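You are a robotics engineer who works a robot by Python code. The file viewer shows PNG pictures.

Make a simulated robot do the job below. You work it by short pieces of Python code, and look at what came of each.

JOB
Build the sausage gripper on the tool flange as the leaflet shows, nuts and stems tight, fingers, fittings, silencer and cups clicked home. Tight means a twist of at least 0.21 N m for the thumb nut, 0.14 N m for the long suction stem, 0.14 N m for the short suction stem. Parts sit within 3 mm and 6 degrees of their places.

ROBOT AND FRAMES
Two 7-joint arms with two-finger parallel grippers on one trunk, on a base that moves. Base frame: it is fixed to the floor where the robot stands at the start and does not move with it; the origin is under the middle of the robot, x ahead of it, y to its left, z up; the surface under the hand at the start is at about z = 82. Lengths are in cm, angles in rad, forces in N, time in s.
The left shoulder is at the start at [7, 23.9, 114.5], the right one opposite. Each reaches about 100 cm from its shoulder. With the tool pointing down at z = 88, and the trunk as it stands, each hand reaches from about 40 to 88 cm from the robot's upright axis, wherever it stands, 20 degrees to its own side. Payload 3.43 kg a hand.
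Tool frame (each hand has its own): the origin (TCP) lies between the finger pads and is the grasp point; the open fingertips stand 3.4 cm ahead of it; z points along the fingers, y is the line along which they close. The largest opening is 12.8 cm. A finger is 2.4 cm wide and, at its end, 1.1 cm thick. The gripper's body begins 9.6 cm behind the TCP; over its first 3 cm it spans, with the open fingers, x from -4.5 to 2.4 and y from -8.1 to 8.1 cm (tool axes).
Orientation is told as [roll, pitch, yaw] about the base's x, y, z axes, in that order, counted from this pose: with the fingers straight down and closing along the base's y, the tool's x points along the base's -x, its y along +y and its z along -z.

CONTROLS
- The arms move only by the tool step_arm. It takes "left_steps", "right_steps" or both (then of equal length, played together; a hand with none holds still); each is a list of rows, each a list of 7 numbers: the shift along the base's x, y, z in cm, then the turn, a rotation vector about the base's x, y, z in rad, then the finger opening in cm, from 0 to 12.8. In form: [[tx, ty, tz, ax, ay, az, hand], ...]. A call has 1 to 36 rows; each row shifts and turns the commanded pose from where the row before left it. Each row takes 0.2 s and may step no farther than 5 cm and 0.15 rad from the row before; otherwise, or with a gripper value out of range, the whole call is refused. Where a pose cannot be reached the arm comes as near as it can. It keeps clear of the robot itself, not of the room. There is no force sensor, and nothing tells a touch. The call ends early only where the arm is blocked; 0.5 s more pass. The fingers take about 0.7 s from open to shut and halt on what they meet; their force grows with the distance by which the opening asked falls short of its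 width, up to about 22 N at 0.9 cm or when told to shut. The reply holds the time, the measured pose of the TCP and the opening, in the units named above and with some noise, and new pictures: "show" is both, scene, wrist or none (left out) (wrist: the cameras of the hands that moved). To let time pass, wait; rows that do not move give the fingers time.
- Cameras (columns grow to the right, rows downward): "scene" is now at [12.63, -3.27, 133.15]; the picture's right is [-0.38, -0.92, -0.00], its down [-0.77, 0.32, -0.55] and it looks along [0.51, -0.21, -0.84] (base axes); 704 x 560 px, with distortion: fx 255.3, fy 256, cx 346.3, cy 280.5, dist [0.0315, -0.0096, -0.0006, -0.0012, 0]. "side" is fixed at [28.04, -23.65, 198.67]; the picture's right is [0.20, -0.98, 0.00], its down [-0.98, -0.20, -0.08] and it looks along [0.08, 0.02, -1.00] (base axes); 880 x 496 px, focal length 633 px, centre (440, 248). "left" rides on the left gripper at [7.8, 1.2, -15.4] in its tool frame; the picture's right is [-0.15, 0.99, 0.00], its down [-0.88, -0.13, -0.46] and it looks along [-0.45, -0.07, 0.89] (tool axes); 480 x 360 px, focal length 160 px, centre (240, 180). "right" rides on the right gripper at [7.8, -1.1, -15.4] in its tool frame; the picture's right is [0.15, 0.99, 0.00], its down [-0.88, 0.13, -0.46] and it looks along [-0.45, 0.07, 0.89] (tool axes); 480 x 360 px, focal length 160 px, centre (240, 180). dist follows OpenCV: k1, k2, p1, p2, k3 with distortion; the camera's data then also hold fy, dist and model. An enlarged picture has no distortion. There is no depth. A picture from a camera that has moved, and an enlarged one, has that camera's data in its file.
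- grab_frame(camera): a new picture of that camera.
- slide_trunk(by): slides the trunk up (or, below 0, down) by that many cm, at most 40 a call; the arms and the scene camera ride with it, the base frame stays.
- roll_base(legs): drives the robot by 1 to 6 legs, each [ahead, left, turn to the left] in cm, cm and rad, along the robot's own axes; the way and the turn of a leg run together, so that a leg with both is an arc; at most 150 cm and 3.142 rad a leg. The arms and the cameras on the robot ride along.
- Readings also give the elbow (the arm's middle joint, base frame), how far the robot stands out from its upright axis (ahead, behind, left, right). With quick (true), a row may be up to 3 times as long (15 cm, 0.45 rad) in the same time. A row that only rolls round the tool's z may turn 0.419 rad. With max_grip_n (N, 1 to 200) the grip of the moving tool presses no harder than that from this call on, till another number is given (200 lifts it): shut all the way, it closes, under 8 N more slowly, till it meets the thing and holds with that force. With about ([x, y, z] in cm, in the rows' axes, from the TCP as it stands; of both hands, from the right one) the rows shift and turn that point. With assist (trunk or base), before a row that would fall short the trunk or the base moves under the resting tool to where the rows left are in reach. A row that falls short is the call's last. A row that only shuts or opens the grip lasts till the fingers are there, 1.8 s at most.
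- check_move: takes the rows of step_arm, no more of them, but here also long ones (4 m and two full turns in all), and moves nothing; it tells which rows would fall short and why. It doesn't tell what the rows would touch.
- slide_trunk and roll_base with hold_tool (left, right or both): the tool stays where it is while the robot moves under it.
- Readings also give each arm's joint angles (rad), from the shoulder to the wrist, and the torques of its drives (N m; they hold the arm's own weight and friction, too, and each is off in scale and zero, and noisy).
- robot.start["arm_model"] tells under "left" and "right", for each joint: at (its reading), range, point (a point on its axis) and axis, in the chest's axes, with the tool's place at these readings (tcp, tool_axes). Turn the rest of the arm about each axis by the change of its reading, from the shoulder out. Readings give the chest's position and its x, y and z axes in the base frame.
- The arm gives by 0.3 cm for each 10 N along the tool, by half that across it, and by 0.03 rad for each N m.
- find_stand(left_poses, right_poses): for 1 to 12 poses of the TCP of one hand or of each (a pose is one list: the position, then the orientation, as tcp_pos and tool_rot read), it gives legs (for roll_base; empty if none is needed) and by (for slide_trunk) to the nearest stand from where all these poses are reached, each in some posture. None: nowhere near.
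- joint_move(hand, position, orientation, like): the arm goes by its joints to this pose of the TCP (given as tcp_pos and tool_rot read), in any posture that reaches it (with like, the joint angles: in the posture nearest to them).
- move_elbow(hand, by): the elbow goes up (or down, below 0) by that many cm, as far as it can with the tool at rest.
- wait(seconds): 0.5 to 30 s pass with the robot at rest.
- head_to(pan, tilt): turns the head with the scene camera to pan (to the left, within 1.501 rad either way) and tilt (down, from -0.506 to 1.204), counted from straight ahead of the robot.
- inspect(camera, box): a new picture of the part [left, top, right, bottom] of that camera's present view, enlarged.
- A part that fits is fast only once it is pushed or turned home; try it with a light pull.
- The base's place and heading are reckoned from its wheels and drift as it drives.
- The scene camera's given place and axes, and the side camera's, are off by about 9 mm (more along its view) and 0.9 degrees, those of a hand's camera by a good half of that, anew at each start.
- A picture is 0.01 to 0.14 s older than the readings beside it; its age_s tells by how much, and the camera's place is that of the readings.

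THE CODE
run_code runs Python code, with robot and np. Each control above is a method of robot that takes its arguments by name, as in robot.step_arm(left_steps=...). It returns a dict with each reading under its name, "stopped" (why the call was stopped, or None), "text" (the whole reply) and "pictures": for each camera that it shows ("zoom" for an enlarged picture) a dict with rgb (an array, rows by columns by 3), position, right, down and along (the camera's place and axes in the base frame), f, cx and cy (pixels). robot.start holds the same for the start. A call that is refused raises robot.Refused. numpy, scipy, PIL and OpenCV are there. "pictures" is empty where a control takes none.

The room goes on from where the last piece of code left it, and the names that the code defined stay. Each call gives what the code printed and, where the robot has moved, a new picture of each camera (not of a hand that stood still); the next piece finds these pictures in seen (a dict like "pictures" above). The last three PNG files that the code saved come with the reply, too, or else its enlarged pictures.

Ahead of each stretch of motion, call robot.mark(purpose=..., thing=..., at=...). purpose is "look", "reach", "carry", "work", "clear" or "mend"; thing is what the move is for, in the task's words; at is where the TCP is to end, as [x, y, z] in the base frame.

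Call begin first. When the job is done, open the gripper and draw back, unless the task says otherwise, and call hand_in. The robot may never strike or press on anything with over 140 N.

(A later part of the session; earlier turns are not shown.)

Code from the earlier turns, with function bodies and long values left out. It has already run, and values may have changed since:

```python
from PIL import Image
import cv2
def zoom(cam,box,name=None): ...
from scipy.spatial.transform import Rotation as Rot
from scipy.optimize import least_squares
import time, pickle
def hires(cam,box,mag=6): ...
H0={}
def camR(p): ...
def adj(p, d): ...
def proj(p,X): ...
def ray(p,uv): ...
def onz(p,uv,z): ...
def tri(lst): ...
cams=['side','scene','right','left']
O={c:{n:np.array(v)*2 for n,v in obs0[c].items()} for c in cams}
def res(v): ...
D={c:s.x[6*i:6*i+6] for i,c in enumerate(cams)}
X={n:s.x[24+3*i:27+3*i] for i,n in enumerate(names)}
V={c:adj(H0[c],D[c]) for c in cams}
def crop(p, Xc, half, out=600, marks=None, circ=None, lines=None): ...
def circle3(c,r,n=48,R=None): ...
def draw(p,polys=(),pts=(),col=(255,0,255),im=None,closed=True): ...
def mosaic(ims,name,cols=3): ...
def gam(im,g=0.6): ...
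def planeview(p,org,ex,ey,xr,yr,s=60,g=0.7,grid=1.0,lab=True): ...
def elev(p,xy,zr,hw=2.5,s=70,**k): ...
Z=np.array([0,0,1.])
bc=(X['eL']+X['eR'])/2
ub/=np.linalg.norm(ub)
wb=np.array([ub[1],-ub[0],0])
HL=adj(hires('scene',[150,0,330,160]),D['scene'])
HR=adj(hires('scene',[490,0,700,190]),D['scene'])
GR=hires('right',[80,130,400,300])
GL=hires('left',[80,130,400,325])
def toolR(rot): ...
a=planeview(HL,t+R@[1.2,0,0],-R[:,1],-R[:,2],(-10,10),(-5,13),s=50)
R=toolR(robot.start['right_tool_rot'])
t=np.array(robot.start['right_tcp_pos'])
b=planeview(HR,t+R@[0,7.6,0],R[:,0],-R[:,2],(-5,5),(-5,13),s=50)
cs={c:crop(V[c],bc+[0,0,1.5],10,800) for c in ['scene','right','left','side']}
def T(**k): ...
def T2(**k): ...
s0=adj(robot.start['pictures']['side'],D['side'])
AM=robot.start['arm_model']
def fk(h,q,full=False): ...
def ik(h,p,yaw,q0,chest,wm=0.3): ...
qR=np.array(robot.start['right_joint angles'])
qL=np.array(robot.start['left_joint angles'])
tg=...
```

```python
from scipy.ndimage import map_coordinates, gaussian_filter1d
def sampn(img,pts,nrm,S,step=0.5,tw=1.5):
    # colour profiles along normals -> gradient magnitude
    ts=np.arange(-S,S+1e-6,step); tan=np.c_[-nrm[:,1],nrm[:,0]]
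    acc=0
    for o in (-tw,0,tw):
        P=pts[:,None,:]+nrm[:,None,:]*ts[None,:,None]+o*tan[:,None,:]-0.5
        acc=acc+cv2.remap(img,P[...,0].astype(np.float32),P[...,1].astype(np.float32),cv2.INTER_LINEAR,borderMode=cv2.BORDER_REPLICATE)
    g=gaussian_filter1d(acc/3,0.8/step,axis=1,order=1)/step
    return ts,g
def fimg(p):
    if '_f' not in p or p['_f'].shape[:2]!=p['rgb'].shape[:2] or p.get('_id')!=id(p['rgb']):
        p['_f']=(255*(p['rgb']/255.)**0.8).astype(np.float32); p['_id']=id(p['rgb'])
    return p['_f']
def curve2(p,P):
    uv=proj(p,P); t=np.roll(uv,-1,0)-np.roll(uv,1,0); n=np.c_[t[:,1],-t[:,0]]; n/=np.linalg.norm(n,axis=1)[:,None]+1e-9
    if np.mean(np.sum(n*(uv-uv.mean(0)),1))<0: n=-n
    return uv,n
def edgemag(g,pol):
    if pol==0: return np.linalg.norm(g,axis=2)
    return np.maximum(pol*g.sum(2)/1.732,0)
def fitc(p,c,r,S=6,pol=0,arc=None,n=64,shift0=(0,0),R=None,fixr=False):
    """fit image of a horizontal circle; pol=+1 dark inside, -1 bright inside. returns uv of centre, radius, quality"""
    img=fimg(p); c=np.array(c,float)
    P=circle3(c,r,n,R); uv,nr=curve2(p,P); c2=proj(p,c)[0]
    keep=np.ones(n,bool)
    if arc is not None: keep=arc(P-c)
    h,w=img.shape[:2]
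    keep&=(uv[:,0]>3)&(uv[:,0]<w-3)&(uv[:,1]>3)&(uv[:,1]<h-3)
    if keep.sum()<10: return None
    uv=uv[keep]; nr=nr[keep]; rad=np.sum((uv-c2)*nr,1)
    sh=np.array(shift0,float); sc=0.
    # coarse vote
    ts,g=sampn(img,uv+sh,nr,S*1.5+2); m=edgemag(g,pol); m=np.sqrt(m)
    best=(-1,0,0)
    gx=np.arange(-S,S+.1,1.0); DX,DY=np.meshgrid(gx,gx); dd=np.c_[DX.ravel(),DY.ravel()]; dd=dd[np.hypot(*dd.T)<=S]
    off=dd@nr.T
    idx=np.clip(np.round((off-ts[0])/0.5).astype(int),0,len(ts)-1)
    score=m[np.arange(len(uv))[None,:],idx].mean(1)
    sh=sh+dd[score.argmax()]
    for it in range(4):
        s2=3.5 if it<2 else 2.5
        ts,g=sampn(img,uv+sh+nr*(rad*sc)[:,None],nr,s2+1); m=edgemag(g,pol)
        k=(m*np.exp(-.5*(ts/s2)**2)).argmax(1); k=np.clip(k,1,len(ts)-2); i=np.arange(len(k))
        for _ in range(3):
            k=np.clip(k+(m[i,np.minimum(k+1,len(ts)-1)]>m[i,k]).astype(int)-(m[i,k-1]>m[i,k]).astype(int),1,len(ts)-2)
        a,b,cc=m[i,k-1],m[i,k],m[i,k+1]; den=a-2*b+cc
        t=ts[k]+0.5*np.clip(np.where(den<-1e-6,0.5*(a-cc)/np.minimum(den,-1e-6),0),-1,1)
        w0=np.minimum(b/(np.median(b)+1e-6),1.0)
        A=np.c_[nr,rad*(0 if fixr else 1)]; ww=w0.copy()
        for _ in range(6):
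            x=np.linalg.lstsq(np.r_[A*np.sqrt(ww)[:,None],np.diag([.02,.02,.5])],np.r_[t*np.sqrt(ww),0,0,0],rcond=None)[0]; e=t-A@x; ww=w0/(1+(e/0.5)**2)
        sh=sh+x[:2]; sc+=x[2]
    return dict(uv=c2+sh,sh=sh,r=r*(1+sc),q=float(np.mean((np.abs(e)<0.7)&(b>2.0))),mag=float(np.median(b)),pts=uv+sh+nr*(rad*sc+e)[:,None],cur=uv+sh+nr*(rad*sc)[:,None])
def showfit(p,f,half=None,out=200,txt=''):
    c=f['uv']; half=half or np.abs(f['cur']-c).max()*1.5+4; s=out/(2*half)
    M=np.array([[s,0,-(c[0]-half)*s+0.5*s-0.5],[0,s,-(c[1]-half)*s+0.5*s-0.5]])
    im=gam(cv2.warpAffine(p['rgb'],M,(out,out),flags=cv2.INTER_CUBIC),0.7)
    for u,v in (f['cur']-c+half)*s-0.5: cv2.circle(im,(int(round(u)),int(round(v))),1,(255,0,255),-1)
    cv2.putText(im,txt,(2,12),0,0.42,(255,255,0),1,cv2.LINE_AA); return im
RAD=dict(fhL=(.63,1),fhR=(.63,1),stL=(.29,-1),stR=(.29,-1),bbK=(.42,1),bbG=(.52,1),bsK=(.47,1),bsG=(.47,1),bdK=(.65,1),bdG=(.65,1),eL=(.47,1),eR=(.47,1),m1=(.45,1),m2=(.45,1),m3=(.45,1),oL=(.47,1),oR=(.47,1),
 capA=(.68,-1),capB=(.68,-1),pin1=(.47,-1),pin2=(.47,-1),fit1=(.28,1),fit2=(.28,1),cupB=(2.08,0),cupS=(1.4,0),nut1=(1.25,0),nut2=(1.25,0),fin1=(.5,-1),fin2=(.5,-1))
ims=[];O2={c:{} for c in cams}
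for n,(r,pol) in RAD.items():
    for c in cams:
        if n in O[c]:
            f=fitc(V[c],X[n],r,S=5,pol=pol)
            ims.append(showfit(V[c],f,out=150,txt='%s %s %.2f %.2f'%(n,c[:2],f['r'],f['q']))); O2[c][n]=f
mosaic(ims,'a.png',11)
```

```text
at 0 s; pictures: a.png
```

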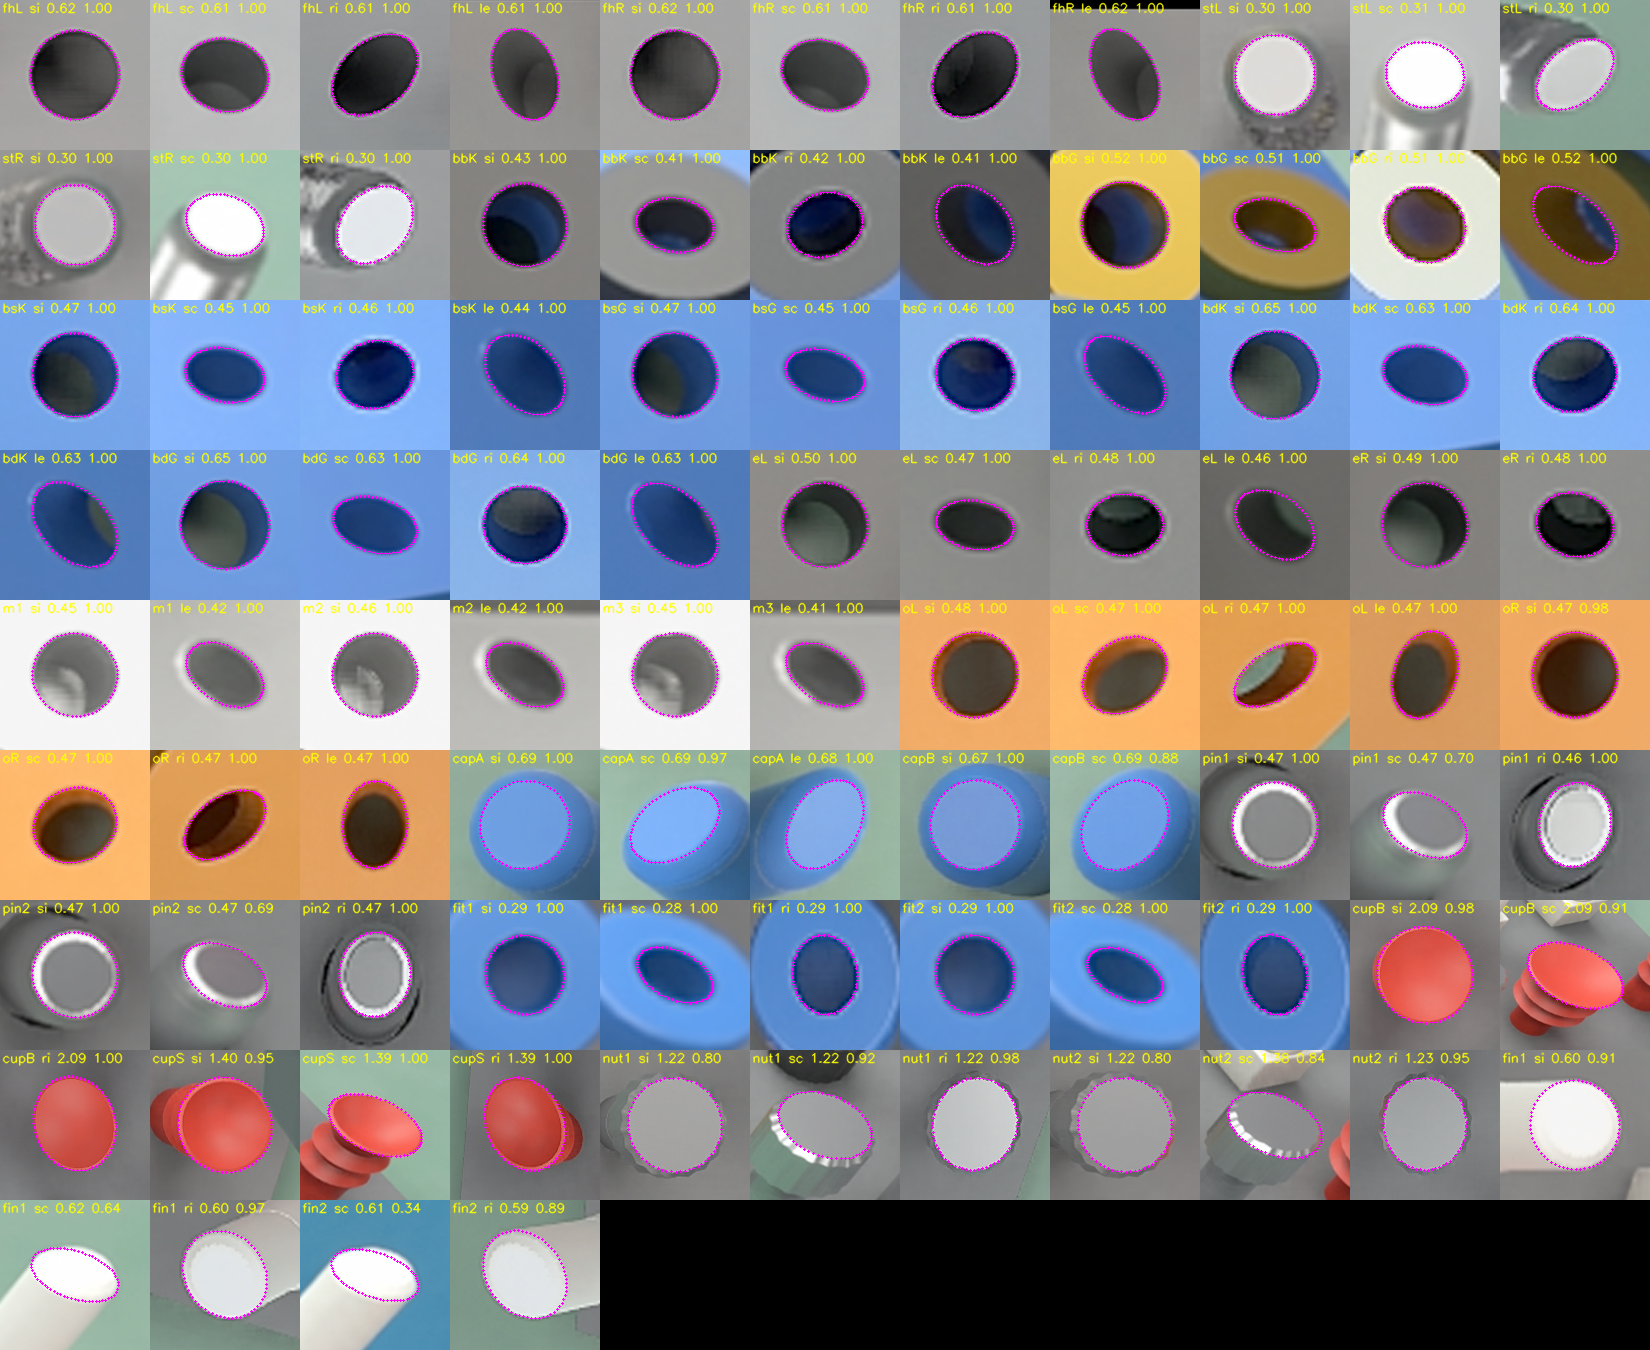

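```python
sh=np.array([12,10,0.])
def chk(h,pts,cur,cyaw=0.):
    rows=[];p=np.array(cur);y=cyaw
    for (q,yy) in pts:
        q=np.array(q)+sh; rows.append([*(q-p),0,0,yy-y,4.0]); p=q;y=yy
    r=robot.check_move(**{h+'_steps':[list(map(float,x)) for x in rows]}); print(h,r['text'])
chk('left',[((44,8,112),-.16),((40,3,86),1.41),((40,3,98),1.41),((33.7,-26.2,98),1.41),((33.7,-26.2,91),1.41),((33.7,-28.4,110),-.16),((36.5,26,100),-.16),((36.5,26,86),-.16),((29.4,10.3,86),-.16),((49.5,21.3,86),-.16)],robot.start['left_tcp_pos'])
chk('right',[((27,-49,100),-.16),((27,-49,86),-.16),((30,-25.6,100),-.16),((30,-22.6,94),-.16),((35.7,-13.9,105),-.16),((35.7,-13.9,92),-.16),((63,-55.4,100),-.16),((63,-55.4,87),-.16),((24,-68.6,88),-.16)],robot.start['right_tcp_pos'])
ch=np.array([-11.65,-10.29,114.4]); qg=np.array([1.3,1.1,-1.5,2.1,1.4,-1.45,1.1])
for n,p in tg['right'].items():
    q,e,mg=ik('right',np.array(p,float),-0.16,qg,ch); print(n,np.round(q,2),'err %.2f'%e,'min margin %.2f j%d'%(mg.min(),mg.argmin()+1))
q1,e,mg=ik('right',np.array([27,-49,100.]),-0.16,qg,ch); print(q1,e)
for t in np.linspace(0,1,9):
    p,R=fk('right',qR+(q1-qR)*t); print(p+ch,R[:,2])
```

```text
left every row is in reach
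right right hand would fall short: row 5, 6, 7, 8, 9 (row 5: joint 1, 2 at its end (1 is at the shoulder); short by 15.2 cm and 0.0 rad; another posture of the arm reaches the last pose; with assist the robot looks for a place from which the rows are in reach)
pin [ 1.34  1.38 -1.47  2.38  1.45 -1.51  1.16] err 0.00 min margin 0.14 j4
sil [ 0.32  1.87 -0.69  2.07  1.67 -1.14  0.49] err 0.00 min margin 0.44 j4
silhi [ 0.4   1.99 -0.51  2.05  1.89 -1.34  0.41] err 0.00 min margin 0.47 j4
bar [ 1.52  0.94 -1.64  1.57  1.54 -1.46  0.79] err 0.00 min margin 0.55 j6
body [ 1.51  0.71 -1.58  0.93  1.57 -1.51  0.38] err 0.00 min margin 0.50 j6
fl [ 1.7   0.71 -1.77  2.26  1.58 -1.42  1.7 ] err 0.00 min margin 0.26 j4
flhi [ 2.13  0.69 -1.7   2.12  2.06 -1.55  1.55] err 0.00 min margin 0.39 j4
stG [ 1.76  0.39 -1.77  2.07  1.67 -1.38  1.81] err 0.00 min margin 0.45 j4
stGhi [ 2.05  0.39 -1.68  1.96  2.02 -1.48  1.68] err 0.00 min margin 0.53 j6
stK [ 1.72  1.06 -1.72  2.33  1.61 -1.5   1.43] err 0.00 min margin 0.18 j4
man [ 1.84  0.7  -1.76  2.36  1.71 -1.42  1.79] err 0.00 min margin 0.16 j4
jawA [ 1.56  0.43 -1.7   1.4   1.59 -1.44  1.12] err 0.00 min margin 0.56 j6
org [ 1.59 -0.01 -1.73  1.6   1.59 -1.41  1.76] err 0.00 min margin 0.39 j2
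jawB [ 1.44 -0.4  -1.57  1.17  1.43 -1.41  1.74] err 4.26 min margin 0.00 j2
capA [ 1.47 -0.4  -1.57  0.83  1.47 -1.41  1.39] err 3.49 min margin 0.00 j2
[ 1.875  1.366 -1.607  2.349  1.804 -1.712  1.159] 0.0005560422759924177
[ 26.314 -63.29  111.302] [ 0.007 -0.006 -1.   ]
[ 25.532 -62.939 108.735] [ 0.007  0.029 -1.   ]
[ 25.323 -61.723 106.242] [ 0.006  0.063 -0.998]
[ 25.562 -59.8   104.06 ] [ 0.004  0.092 -0.996]
[ 26.057 -57.407 102.337] [ 0.001  0.109 -0.994]
[ 26.596 -54.832 101.125] [-0.003  0.11  -0.994]
[ 27.001 -52.386 100.388] [-0.006  0.092 -0.996]
[ 27.154 -50.361 100.042] [-0.005  0.055 -0.999]
[ 27. -49. 100.] [-0.  0. -1.]
at 0 s; pictures: scene, side
```

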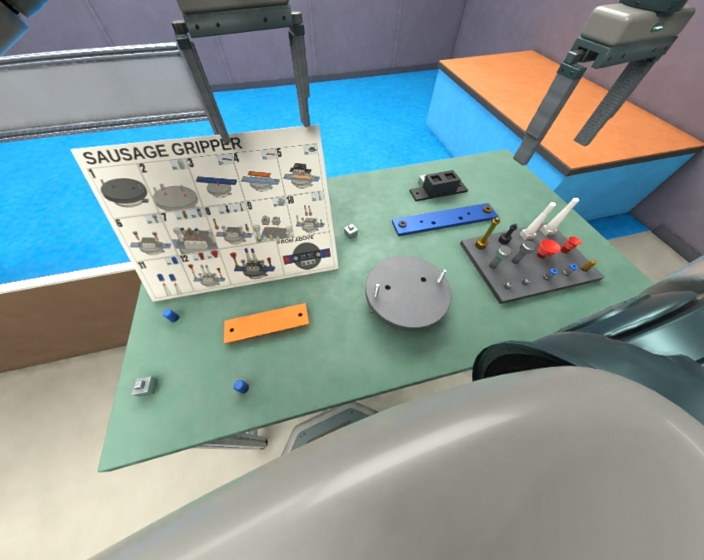

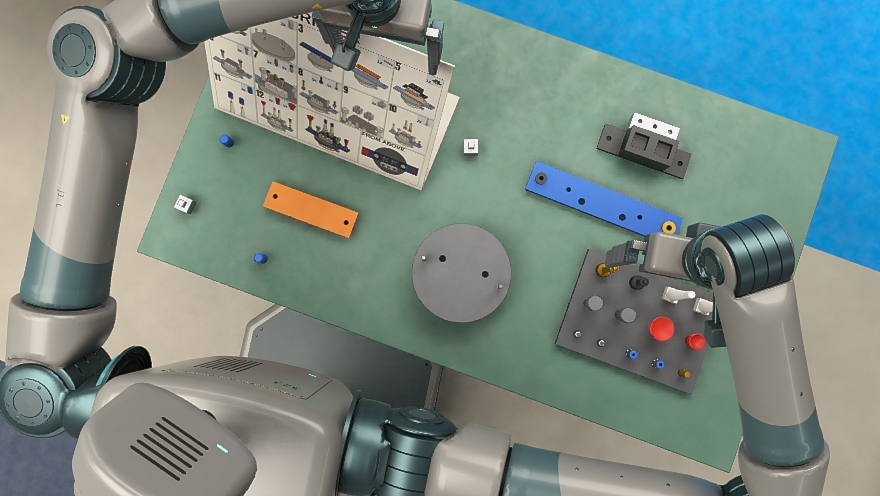

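```python
LOG=[]
def rd(r,show=True):
    global LAST
    LAST=r; LOG.append({k:v for k,v in r.items() if k!='pictures'})
    if r.get('stopped'): print('STOPPED',r['stopped'])
    if show: print(r['text'])
    return r
robot.mark(purpose='reach',thing='dowel pin (stand back so that the flange and the rack are in reach)',at=[25.6,-63.6,110.8])
r=rd(robot.roll_base(legs=[[-13,-10,0]]))
```

```text
time: 2.2
left_tcp_pos: [48.26, -19.41, 112.96]
left_tool_rot: [0.003, 0.001, -0.003]
left_grip_width: 12.82
left_joint angles: [1.833, 0.0, -1.34, 1.218, -1.395, 1.871, -1.866]
left_joint torques: [25.61, -0.11, 8.91, -0.11, 0.04, -0.02, 0.1]
left_elbow: [35.39, 10.56, 126.43]
right_tcp_pos: [25.89, -63.81, 110.78]
right_tool_rot: [0.003, 0.003, -0.001]
right_grip_width: 12.76
right_joint angles: [0.112, 1.745, 0.325, 2.004, 1.925, -1.883, 0.508]
right_joint torques: [8.29, 20.38, 5.71, -3.83, 0.04, -0.26, -0.26]
right_elbow: [-3.69, -76.08, 123.13]
trunk travel left (down, up): [-62.5, 31.5]
robot x, y, heading: [-12.71, -10.13, -0.005]
stands out: [66.0, 29.9, 30.1, 74.0]
chest position: [-12.32, -10.56, 114.39]
chest axes: [[1.0, -0.0016, -0.0037], [0.0016, 1.0, 0.002], [0.0037, -0.002, 1.0]]
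head pan, tilt: [-0.391, 0.984]
at 2 s; pictures: scene, right, left, side
```

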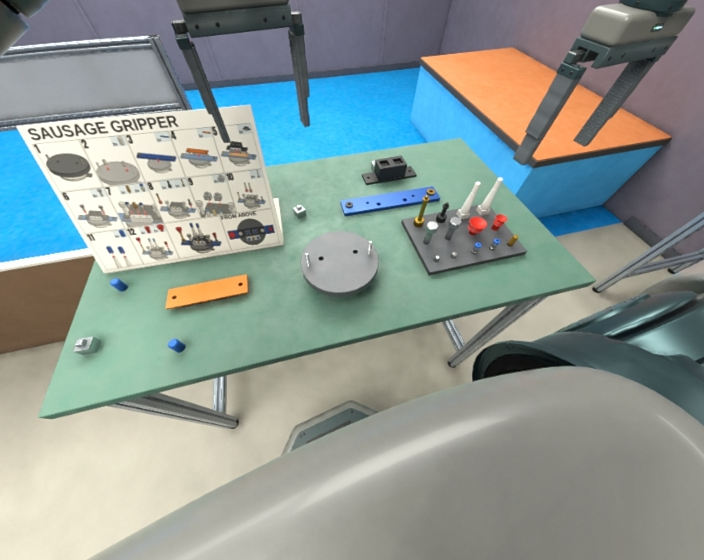

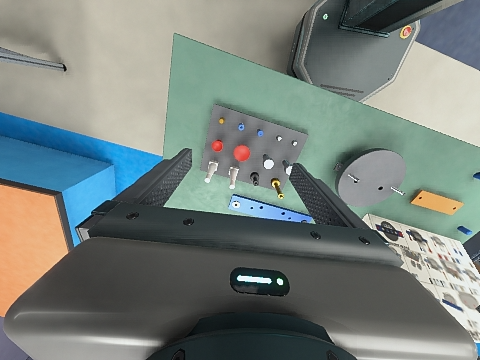

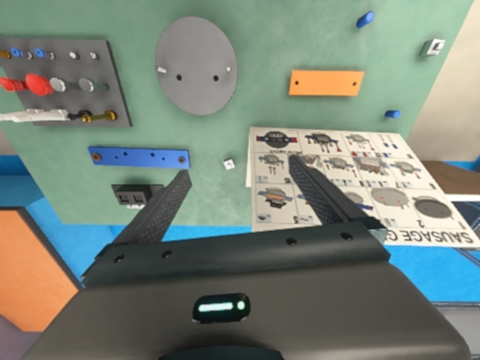

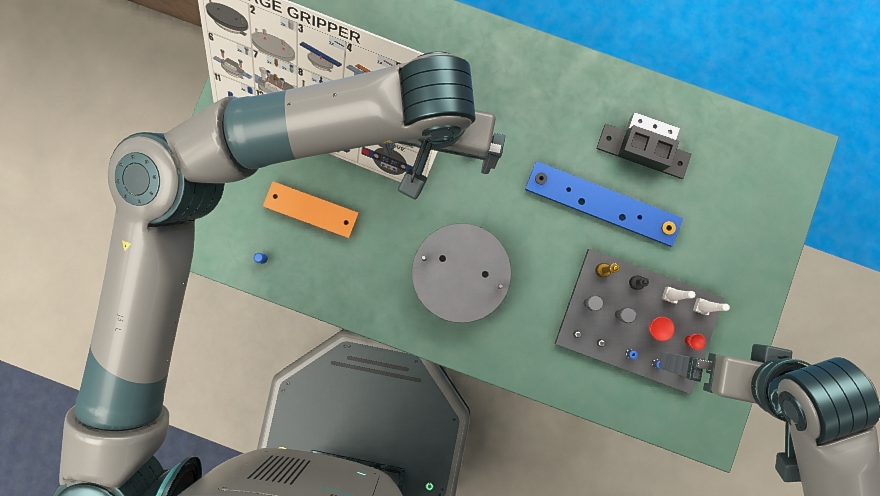

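```python
H1={}
H1['scene']=hires('scene',[60,145,540,365])
H1['right']=hires('right',[190,90,480,235])
H1['left']=hires('left',[0,0,460,215])
H1['side']=hires('side',[520,215,800,420])
R1=LAST
pickle.dump(H1,open('H1.pkl','wb'))
for h in ['right','left']:
    R=toolR(R1[h+'_tool_rot']); t=np.array(R1[h+'_tcp_pos']); p=H1[h]
    print(h,(p['position']-t)@R, (camR(p).T@R))
for c in cams: print(c,H1[c]['position'],H1[c]['position']-H0[c]['position'],Rot.from_matrix(camR(H1[c])@camR(H0[c]).T).as_rotvec()*1000)
V1={c:adj(H1[c],D[c]) for c in cams}
ims=[];O3={c:{} for c in cams}
for n,(r_,pol) in RAD.items():
    for c in cams:
        uv=proj(V1[c],X[n])[0]; hh,ww=V1[c]['rgb'].shape[:2]
        if 10<uv[0]<ww-10 and 10<uv[1]<hh-10:
            f=fitc(V1[c],X[n],r_,S=14,pol=pol)
            if f: ims.append(showfit(V1[c],f,out=150,txt='%s %s %.0f %.0f'%(n,c[:2],*f['sh']))); O3[c][n]=f
mosaic(ims,'a.png',11)
```

```text
right [  7.855  -1.232 -15.31 ] [[ 0.145  0.989  0.001]
 [-0.88   0.13  -0.457]
 [-0.452  0.065  0.89 ]]
left [  7.619   1.094 -15.509] [[-0.144  0.99   0.003]
 [-0.881 -0.127 -0.455]
 [-0.45  -0.068  0.891]]
side [ 28.04 -23.65 198.67] [0. 0. 0.] [ 0.  0. -0.]
scene [ -0.09 -13.47 133.15] [-12.72 -10.2    0.  ] [-0.373  0.408 -1.594]
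right [ 18.08 -65.08 126.11] [-12.91 -10.37  -0.01] [ 0.005  1.372 -0.64 ]
left [ 40.66 -18.34 128.48] [-12.68 -10.4    0.08] [0.736 1.794 0.715]
at 2 s; pictures: a.png
```

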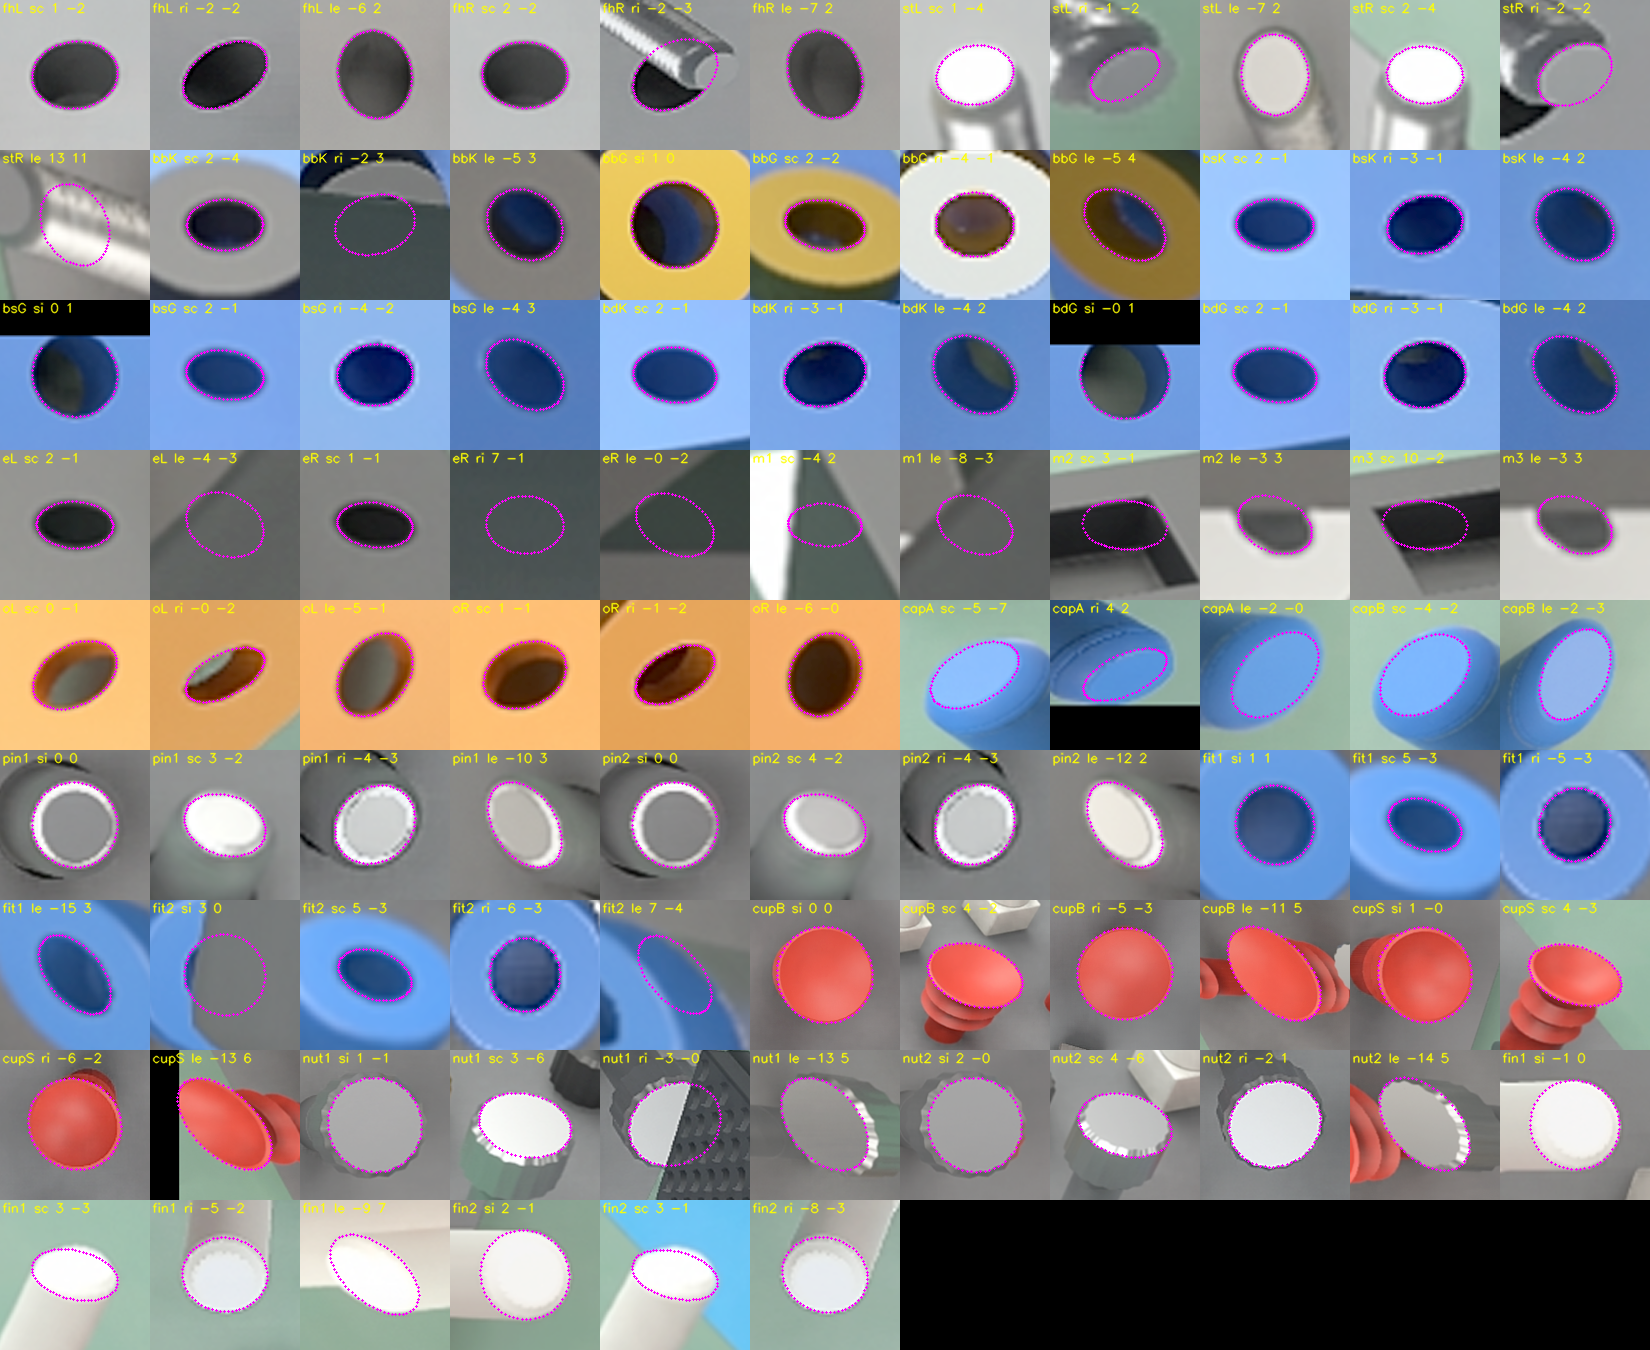

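```python
def pcrop(p,uv,half=25,out=250,g=0.55):
    s=out/(2*half); M=np.array([[s,0,-(uv[0]-half)*s+0.5*s-0.5],[0,s,-(uv[1]-half)*s+0.5*s-0.5]])
    im=gam(cv2.warpAffine(p['rgb'],M,(out,out),flags=cv2.INTER_CUBIC),g)
    cv2.drawMarker(im,(out//2,out//2),(255,0,255),cv2.MARKER_CROSS,14,1); return im
gobs={'GR':dict(s0=(317,513),s1=(652,549),s2=(1414,631),s3=(1707,663),led=(1200,910),pmn=(671,113),pmf=(673,216),ppn=(1282,197),ppf=(1255,291)),
'GL':dict(s0=(233,772),s1=(520,743),s2=(1268,668),s3=(1599,637),led=(966,1051),pmn=(644,238),pmf=(674,328),ppn=(1252,156),ppf=(1252,246)),
'HR':dict(s3=(684,387),s2=(765,370),s1=(952,332),s0=(1024,317),led=(958,203),pmf=(475,861),pmn=(538,898)),
'HL':dict(s3=(308,206),s2=(429,192),s1=(706,160),s0=(814,148),pmf=(907,735),pmn=(932,775),ppn=(493,868))}
GP=dict(GR=GR,GL=GL,HR=HR,HL=HL)
ims=[]
for k in gobs:
    for n in ['s0','s1','s2','s3','led','pmn','pmf','ppn','ppf']:
        ims.append(pcrop(GP[k],gobs[k][n],half=40 if k[0]=='G' else 20,out=200) if n in gobs[k] else np.zeros((200,200,3),np.uint8))
mosaic(ims,'a.png',9)
```

```text
at 2 s; pictures: a.png
```

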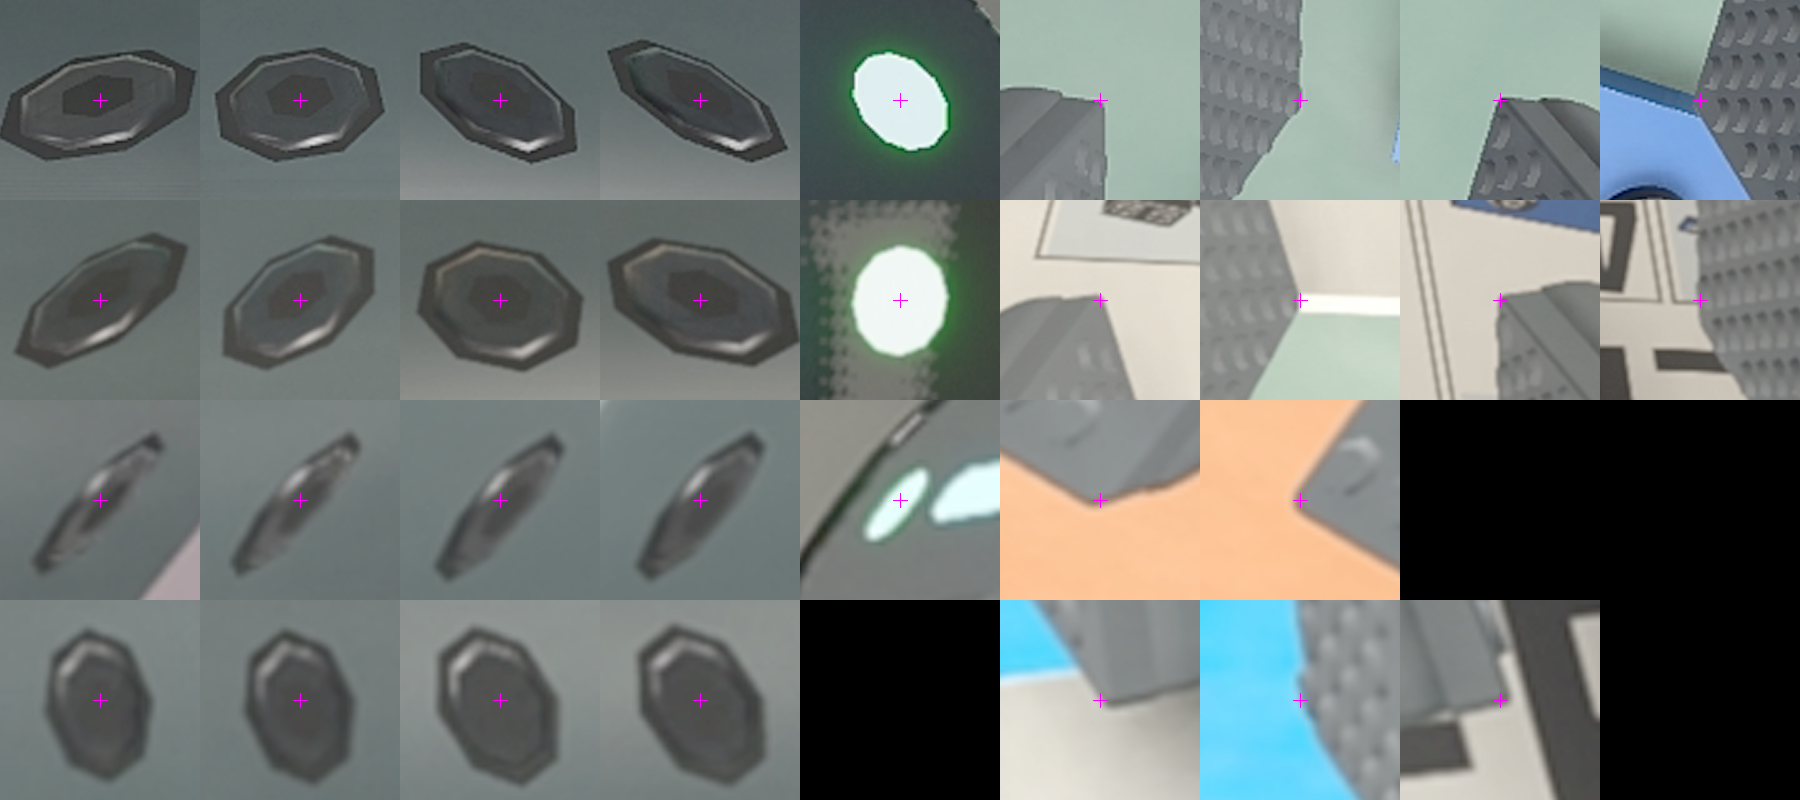

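```python
fix={'GR':dict(s0=(-.8,-2),s1=(-.4,-1.6),s2=(0,-1.6),s3=(.4,-1.6),led=(.4,.8),pmn=(1.5,0),pmf=(.8,.4),ppn=(.4,-.8),ppf=(0,.4)),
'GL':dict(s0=(-1.2,-1.6),s1=(-1.2,-.8),s2=(0,-.4),s3=(0,-.8),led=(0,.8),pmn=(.4,-1.6),pmf=(0,0),ppn=(.4,-2),ppf=(-.8,0)),
'HR':dict(s0=(0,.6),s1=(-.4,.6),s2=(.2,1.2),s3=(.2,1),led=(-.6,1),pmn=(-1,1.2),pmf=(-1.4,.8)),
'HL':dict(s0=(-.2,1.4),s1=(0,1.8),s2=(0,1.6),s3=(.4,1.4),pmn=(1.2,1.8),ppn=(1.8,.6))}
G={k:{n:np.array(gobs[k][n])+fix[k][n] for n in fix[k]} for k in fix}
def nrm(p,uv): return np.array([(uv[0]-p['cx'])/p['f'],(uv[1]-p['cy'])/p['f']])
bad3={('right','fhR'),('left','stR'),('right','bbK'),('side','bsG'),('side','bdG'),('left','eL'),('right','eR'),('left','eR'),('right','capA'),('side','fit2'),('left','fit2'),('right','nut1'),('right','stR')}
OBS=[] # view,name,normalised uv,sigma(normalised)
for c in cams:
    for n,f in O2[c].items():
        if n.startswith('fin') or (c,n)==('scene','nut2'): continue
        sg=0.8 if n[:3] in('nut','cup','pin') or n[0]=='m' else 0.35
        OBS.append((c+'0' if c!='side' else 'side',n,nrm(V[c],f['uv']),sg/V[c]['f']))
    for n,f in O3[c].items():
        if (c,n) in bad3 or n[0]=='m' or n.startswith('fin'): continue
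        sg=0.8 if n[:3] in('nut','cup','pin') else 0.35
        OBS.append((c+'1' if c!='side' else 'side',n,nrm(V1[c],f['uv']),sg/V1[c]['f']))
def pose(p):
    R=camR(p); u,_,vt=np.linalg.svd(R); return np.array(p['position'],float),u@vt
GIV={'side':pose(H0['side'])}
for c in ['scene','right','left']: GIV[c+'0']=pose(H0[c]); GIV[c+'1']=pose(H1[c])
vn=list(GIV); ln=sorted({o[1] for o in OBS})
def ortho(R): u,_,vt=np.linalg.svd(R); return u@vt
MN={'right':(np.array([7.8,-1.15,-15.4]),ortho(np.array([[.145,.9895,.001],[-.88,.1295,-.457],[-.452,.065,.8895]]).T)),
    'left':(np.array([7.8,1.15,-15.4]),ortho(np.array([[-.145,.9895,.001],[-.88,-.1295,-.457],[-.452,-.066,.8895]]).T))}
def app(P,d): return P[0]+P[1]@d[:3],P[1]@Rot.from_rotvec(d[3:6]).as_matrix()
def mul(A,B): return A[0]+A[1]@B[0],A[1]@B[1]
def inv(A): return -A[1].T@A[0],A[1].T
def dif(A,B): C=mul(inv(A),B); return np.r_[C[0],Rot.from_matrix(C[1]).as_rotvec()]
def pn(P,Xw): c=(np.array(Xw)-P[0])@P[1]; return c[...,:2]/c[...,2:3]
def gfeat(g):
    xs,ya,yb,zs,lx,ly,lz,px,py=g
    return dict(s0=[xs,-ya,zs],s1=[xs,-yb,zs],s2=[xs,yb,zs],s3=[xs,ya,zs],led=[lx,ly,lz],pmn=[px,-py,3.4],pmf=[-px,-py,3.4],ppn=[px,py,3.4],ppf=[-px,py,3.4])
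g0=np.array([2.3,5.4,3,-10.5,2.4,1,-13.5,1.1,6.42])
def unpack(v):
    P={k:app(GIV[k],v[6*i:6*i+6]) for i,k in enumerate(vn)}; o=6*len(vn)
    M={'right':app(MN['right'],v[o:o+6]),'left':app(MN['left'],v[o+6:o+12])}; g=v[o+12:o+21]
    L={n:v[o+21+3*i:o+24+3*i] for i,n in enumerate(ln)}
    return P,M,g,L,o
def resA(v,rep=False):
    P,M,g,L,o=unpack(v); r=[]
    for (k,n,uv,sg) in OBS:
        e=(pn(P[k],L[n])-uv)/sg; r.append(e)
        if rep and np.abs(e).max()>2.5: print('out',k,n,e)
    F=gfeat(g)
    for key,h in [('R','right'),('L','left')]:
        Tt=mul(P[h+'0'],inv(M[h]))
        for n,uv in G['G'+key].items():
            e=(pn(M[h],F[n])-nrm(GP['G'+key],uv))*GP['G'+key]['f']/1.0; r.append(e)
            if rep: print('G',h,n,e)
        for n,uv in G['H'+key].items():
            e=(pn(P['scene0'],Tt[0]+Tt[1]@np.array(F[n]))-nrm(GP['H'+key],uv))*GP['H'+key]['f']/0.8; r.append(e)
            if rep: print('H',h,n,e)
    for i,k in enumerate(vn):
        s=(.6,.01) if k[0]=='s' else (.3,.006); r.append(v[6*i:6*i+3]/s[0]); r.append(v[6*i+3:6*i+6]/s[1])
    r.append(v[o:o+12]/np.tile([.4,.4,.4,.007,.007,.007],2))
    for a,b in [('fhL','fhR'),('stL','stR'),('bsK','bsG'),('bdK','bdG'),('bsK','bdK'),('bbK','bbG'),('eL','eR'),('oL','oR'),('capA','capB'),('fit1','fit2'),('pin1','pin2'),('nut1','nut2'),('cupB','cupS')]:
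        r.append([(L[a][2]-L[b][2])/0.01])
    r.append([(L['bbK'][2]-L['eL'][2]-1.0)/0.02,(L['capA'][2]-L['bsK'][2]-2.0)/0.1])
    for a,b,d in [('stL','stR',14),('bsK','bsG',14),('oL','oR',14),('eL','eR',14),('bbK','bbG',25)]: r.append([(np.linalg.norm(L[a]-L[b])-d)/0.05])
    return np.concatenate(r)
v0=np.r_[np.zeros(6*len(vn)+12),g0,np.array([X[n] for n in ln]).ravel()]
s=least_squares(resA,v0,loss='soft_l1',x_scale='jac'); resA(s.x,True)
P_,M_,g_,L_,o=unpack(s.x)
for i,k in enumerate(vn): print(k,s.x[6*i:6*i+3],s.x[6*i+3:6*i+6]*1000)
print('mounts',s.x[o:o+3],s.x[o+3:o+6]*1000,s.x[o+6:o+9],s.x[o+9:o+12]*1000); print(g_)
for n in ln: print(n,L_[n])
for a,b in [('stL','stR'),('bsK','bsG'),('oL','oR'),('eL','eR'),('bbK','bbG'),('fhL','fhR')]: print(a,np.linalg.norm(L_[a]-L_[b]))
for h in ['right','left']:
    for i,rr in [('0',robot.start),('1',R1)]:
        Tt=mul(P_[h+i],inv(M_[h])); print(h,i,Tt[0]-rr[h+'_tcp_pos'],Rot.from_matrix(Tt[1]@toolR(rr[h+'_tool_rot']).T).as_rotvec()*1000)
```

```text
out scene1 nut2 [ 0.858 -2.957]
out left1 nut2 [-4.371 -0.402]
G right s0 [-0.076  0.153]
G right s1 [ 0.056 -0.003]
G right s2 [0.184 0.364]
G right s3 [-0.1    0.026]
G right led [ 0.146 -0.295]
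G right pmn [0.468 1.181]
G right pmf [-1.206 -0.137]
G right ppn [0.563 0.181]
G right ppf [-1.346 -0.48 ]
H right s0 [-0.032  0.653]
H right s1 [-0.09   0.482]
H right s2 [ 0.23  -0.031]
H right s3 [ 0.401 -0.294]
H right led [-0.397 -0.688]
H right pmn [0.466 0.076]
H right pmf [0.02  0.538]
G left s0 [0.832 0.065]
G left s1 [-0.397  0.027]
G left s2 [-0.397  0.594]
G left s3 [ 0.941 -0.846]
G left led [-0.174  0.106]
G left pmn [-0.052 -0.578]
G left pmf [-0.174 -0.486]
G left ppn [-0.667  0.006]
G left ppf [0.999 7.617]
H left s0 [ 0.13  -0.039]
H left s1 [ 0.076 -0.01 ]
H left s2 [-0.048  0.141]
H left s3 [0.232 0.225]
H left pmn [ 0.048 -0.29 ]
H left ppn [0.341 0.071]
side [ 0.196 -0.35  -0.01 ] [-0.596 -1.236  7.018]
scene0 [0.295 0.293 0.689] [ 6.547  5.262 12.829]
scene1 [0.211 0.287 0.67 ] [ 5.821  5.4   12.712]
right0 [-0.281  0.502 -0.042] [ 5.386 -6.027  5.719]
right1 [-0.086  0.667 -0.011] [ 5.944 -5.956  6.901]
left0 [ 0.084 -0.565 -0.152] [-1.795  1.501 -5.429]
left1 [ 0.268 -0.668 -0.105] [-2.861  1.138 -3.183]
mounts [-0.217  0.546 -0.379] [ 4.894 -5.245  5.466] [ 0.241 -0.448 -0.477] [-3.27  -0.456 -3.002]
[  2.353   5.332   2.927 -10.502   2.483   0.654 -12.904   1.143   6.491]
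bbG [ 49.304 -62.187  83.374]
bbK [ 53.85  -37.606  83.373]
bdG [ 49.675 -53.609  82.763]
bdK [ 51.129 -45.743  82.763]
bsG [ 50.311 -56.776  82.763]
bsK [ 52.856 -43.012  82.764]
capA [49.501 21.055 84.45 ]
capB [29.348 10.137 84.449]
cupB [ 30.901 -62.921  86.546]
cupS [ 29.876 -69.34   86.545]
eL [ 63.936 -48.705  82.359]
eR [ 61.782 -62.534  82.357]
fhL [ 35.511 -22.64   87.071]
fhR [ 34.248 -30.542  87.069]
fit1 [ 25.445 -59.009  85.75 ]
fit2 [ 24.656 -63.946  85.749]
m1 [ 67.655 -53.437  84.151]
m2 [ 67.209 -56.301  84.156]
m3 [ 66.761 -59.163  84.157]
nut1 [ 32.947 -50.092  88.936]
nut2 [ 32.01  -56.001  88.93 ]
oL [41.02   9.905 83.158]
oR [38.811 -3.92  83.16 ]
pin1 [ 27.028 -49.132  84.087]
pin2 [ 26.318 -53.577  84.086]
stL [ 34.796 -19.49   90.861]
stR [ 32.587 -33.314  90.862]
stL 13.998938754798319
bsK 13.997743806161754
oL 14.00095448233249
eL 13.995126429624058
bbK 24.998120118488348
fhL 8.002246031580421
right 0 [ 0.268  0.001 -0.366] [-0.883  0.299 -1.597]
right 1 [ 0.18   0.073 -0.373] [-0.365  1.31  -1.258]
left 0 [ 0.162  0.062 -0.33 ] [-1.909  2.188  1.658]
left 1 [ 0.117 -0.018 -0.345] [-0.631  2.826  2.211]
at 2 s; pictures: none, as the robot has not moved
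```

```python
OFF=np.array([-0.15,-0.03,0.36])
L={n:L_[n]+OFF for n in ln}
PW={k:(P_[k][0]+OFF,P_[k][1]) for k in P_}
MOUNT=M_
def setpose(p,P):
    q=dict(p); q['position']=np.array(P[0]); q['right'],q['down'],q['along']=P[1].T; return q
WV={'side':setpose(H0['side'],PW['side']),'side1':setpose(H1['side'],PW['side'])}
for c in ['scene','right','left']: WV[c+'0']=setpose(H0[c],PW[c+'0']); WV[c+'1']=setpose(H1[c],PW[c+'1'])
CORR={c:dif(GIV[c+'1'],PW[c+'1']) for c in ['scene','right','left']}; CORR['side']=dif(GIV['side'],PW['side'])
print(CORR)
U=L['stL']-L['stR']; U[2]=0; U/=np.linalg.norm(U); Wd=np.array([U[1],-U[0],0]); YAW=np.arctan2(Wd[1],Wd[0])
FC=(L['stL']+L['stR'])/2; FC[2]=L['fhL'][2]; print(YAW,FC)
def uw(P): d=np.array(P)-FC; return np.array([d@U,d@Wd,d[2]])
def wu(u,w,z): return FC+u*U+w*Wd+z*Z
def multi(c,r,views,pol=0,S=6,arc=None,show=None,name=''):
    c=np.array(c,float)
    for it in range(2):
        fs=[(WV[k] if isinstance(k,str) else k) for k in views]; fs=[(p,fitc(p,c,r,S=S if it==0 else 3,pol=pol,arc=arc)) for p in fs]
        c=tri([(p,f['uv']) for p,f in fs]); r=np.median([f['r'] for p,f in fs])
    print(name,c,'r %.3f'%r,[np.round(proj(p,c)[0]-f['uv'],1).tolist() for p,f in fs],uw(c))
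    if show is not None: show+= [showfit(p,f,out=170,txt=name) for p,f in fs]
    return c,r
ims=[]
dX=L['fit2']-X['fit2']
L['sil'],_=multi(X['sil']+dX+[0,0,-.1],.6,['side','right0','right1','scene0'],show=ims,name='sil')
L['stemG'],_=multi(X['stemG']+dX+[0,0,-.85],.8,['side1','right0','right1','scene0','scene1'],show=ims,name='stemG')
L['stemK'],_=multi(X['stemK']+dX+[0,0,-.75],.8,['side1','right0','right1','scene0','scene1'],show=ims,name='stemK')
L['fin1'],_=multi(X['fin1']+dX,.6,['side1','right0','right1'],show=ims,name='fin1')
L['fin2'],_=multi(X['fin2']+dX,.6,['side1','right0','right1'],show=ims,name='fin2')
L['rim'],rr=multi(FC,8.75,['side','right0','left1','scene0','scene1'],show=ims,name='rim')
L['bbGo'],_=multi(L['bbG'],1.2,['side','right0','left1','scene0','scene1'],show=ims,name='bbGo')
L['bbKo'],_=multi(L['bbK'],1.1,['side','right0','left1','scene0','scene1'],show=ims,name='bbKo')
mosaic(ims,'a.png',10)
for n in L: print(n,L[n],uw(L[n]))
```

```text
{'scene': array([0.296, 0.195, 0.3  , 0.006, 0.005, 0.013]), 'right': array([-0.094,  0.694, -0.401,  0.006, -0.006,  0.007]), 'left': array([ 0.216, -0.633, -0.491, -0.003,  0.001, -0.003]), 'side': array([ 0.195, -0.227, -0.381, -0.001, -0.001,  0.007])}
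-0.1584707557623335 [ 33.542 -26.432  87.431]
sil [ 23.713 -68.93   86.213] r 0.551 [[-0.2, -0.2], [0.5, 0.3], [-0.3, -0.2], [0.3, -0.1]] [-43.517  -2.999  -1.218]
stemG [ 39.142 -51.625  91.806] r 0.781 [[0.2, -0.3], [0.0, -0.1], [0.2, -0.2], [-0.2, -0.3], [0.3, 0.2]] [-23.994   9.506   4.375]
stemK [ 38.126 -58.053  88.319] r 0.792 [[-0.3, -0.3], [0.2, -0.5], [-0.3, -0.4], [-0.2, -0.6], [-0.1, -0.1]] [-30.501   9.517   0.889]
fin1 [ 37.088 -64.456  93.642] r 0.596 [[0.2, -0.1], [0.1, 0.0], [0.1, -0.1]] [-36.988   9.503   6.211]
fin2 [ 36.146 -70.383  93.626] r 0.598 [[0.2, -0.1], [-0.1, -0.0], [0.2, -0.1]] [-42.989   9.508   6.195]
rim [ 33.543 -26.428  87.413] r 8.692 [[-0.1, 0.0], [-0.0, -0.1], [-0.0, -0.0], [-0.1, -0.1], [0.1, -0.0]] [ 0.004  0.001 -0.018]
bbGo [ 49.159 -62.219  83.707] r 1.195 [[-0.1, 0.1], [0.0, -0.1], [-0.1, 0.2], [-0.1, -0.1], [-0.0, 0.1]] [-32.874  21.069  -3.724]
bbKo [ 53.695 -37.631  83.723] r 1.094 [[0.1, 0.0], [0.0, -0.0], [-0.2, 0.1], [0.0, 0.1], [-0.2, 0.1]] [-7.879 21.668 -3.708]
bbG [ 49.154 -62.217  83.734] [-32.873  21.064  -3.697]
bbK [ 53.7   -37.636  83.733] [-7.883 21.674 -3.698]
bdG [ 49.525 -53.639  83.123] [-24.343  20.077  -4.308]
bdK [ 50.979 -45.773  83.123] [-16.347  20.271  -4.308]
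bsG [ 50.161 -56.806  83.123] [-27.371  21.204  -4.308]
bsK [ 52.706 -43.042  83.124] [-13.377  21.546  -4.307]
capA [49.351 21.025 84.81 ] [49.357  8.122 -2.62 ]
capB [29.198 10.107 84.809] [ 35.396 -10.056  -2.621]
cupB [ 30.751 -62.951  86.906] [-36.502   3.007  -0.525]
cupS [ 29.726 -69.37   86.905] [-43.002   3.008  -0.525]
eL [ 63.786 -48.735  82.719] [-17.251  33.385  -4.712]
eR [ 61.632 -62.564  82.717] [-31.246  33.44   -4.714]
fhL [ 35.361 -22.67   87.431] [4.002 1.203 0.   ]
fhR [ 34.098 -30.572  87.429] [-4.     1.202 -0.002]
fit1 [ 25.295 -59.039  86.11 ] [-33.5    -2.997  -1.321]
fit2 [ 24.506 -63.976  86.109] [-38.5    -2.997  -1.322]
m1 [ 67.505 -53.467  84.511] [-21.336  37.804  -2.919]
m2 [ 67.059 -56.331  84.516] [-24.235  37.816  -2.915]
m3 [ 66.611 -59.193  84.517] [-27.132  37.825  -2.914]
nut1 [ 32.797 -50.122  89.296] [-23.511   3.003   1.865]
nut2 [ 31.86  -56.031  89.29 ] [-29.494   3.01    1.86 ]
oL [40.87   9.875 83.518] [37.009  1.507 -3.912]
oR [38.661 -3.95  83.52 ] [23.008  1.507 -3.911]
pin1 [ 26.878 -49.162  84.447] [-23.497  -2.993  -2.984]
pin2 [ 26.168 -53.607  84.446] [-27.998  -2.993  -2.984]
stL [ 34.646 -19.52   91.221] [6.999 0.    3.79 ]
stR [ 32.437 -33.344  91.222] [-6.999 -0.     3.792]
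sil [ 23.713 -68.93   86.213] [-43.517  -2.999  -1.218]
stemG [ 39.142 -51.625  91.806] [-23.994   9.506   4.375]
stemK [ 38.126 -58.053  88.319] [-30.501   9.517   0.889]
fin1 [ 37.088 -64.456  93.642] [-36.988   9.503   6.211]
fin2 [ 36.146 -70.383  93.626] [-42.989   9.508   6.195]
rim [ 33.543 -26.428  87.413] [ 0.004  0.001 -0.018]
bbGo [ 49.159 -62.219  83.707] [-32.874  21.069  -3.724]
bbKo [ 53.695 -37.631  83.723] [-7.879 21.668 -3.708]
at 2 s; pictures: a.png
```

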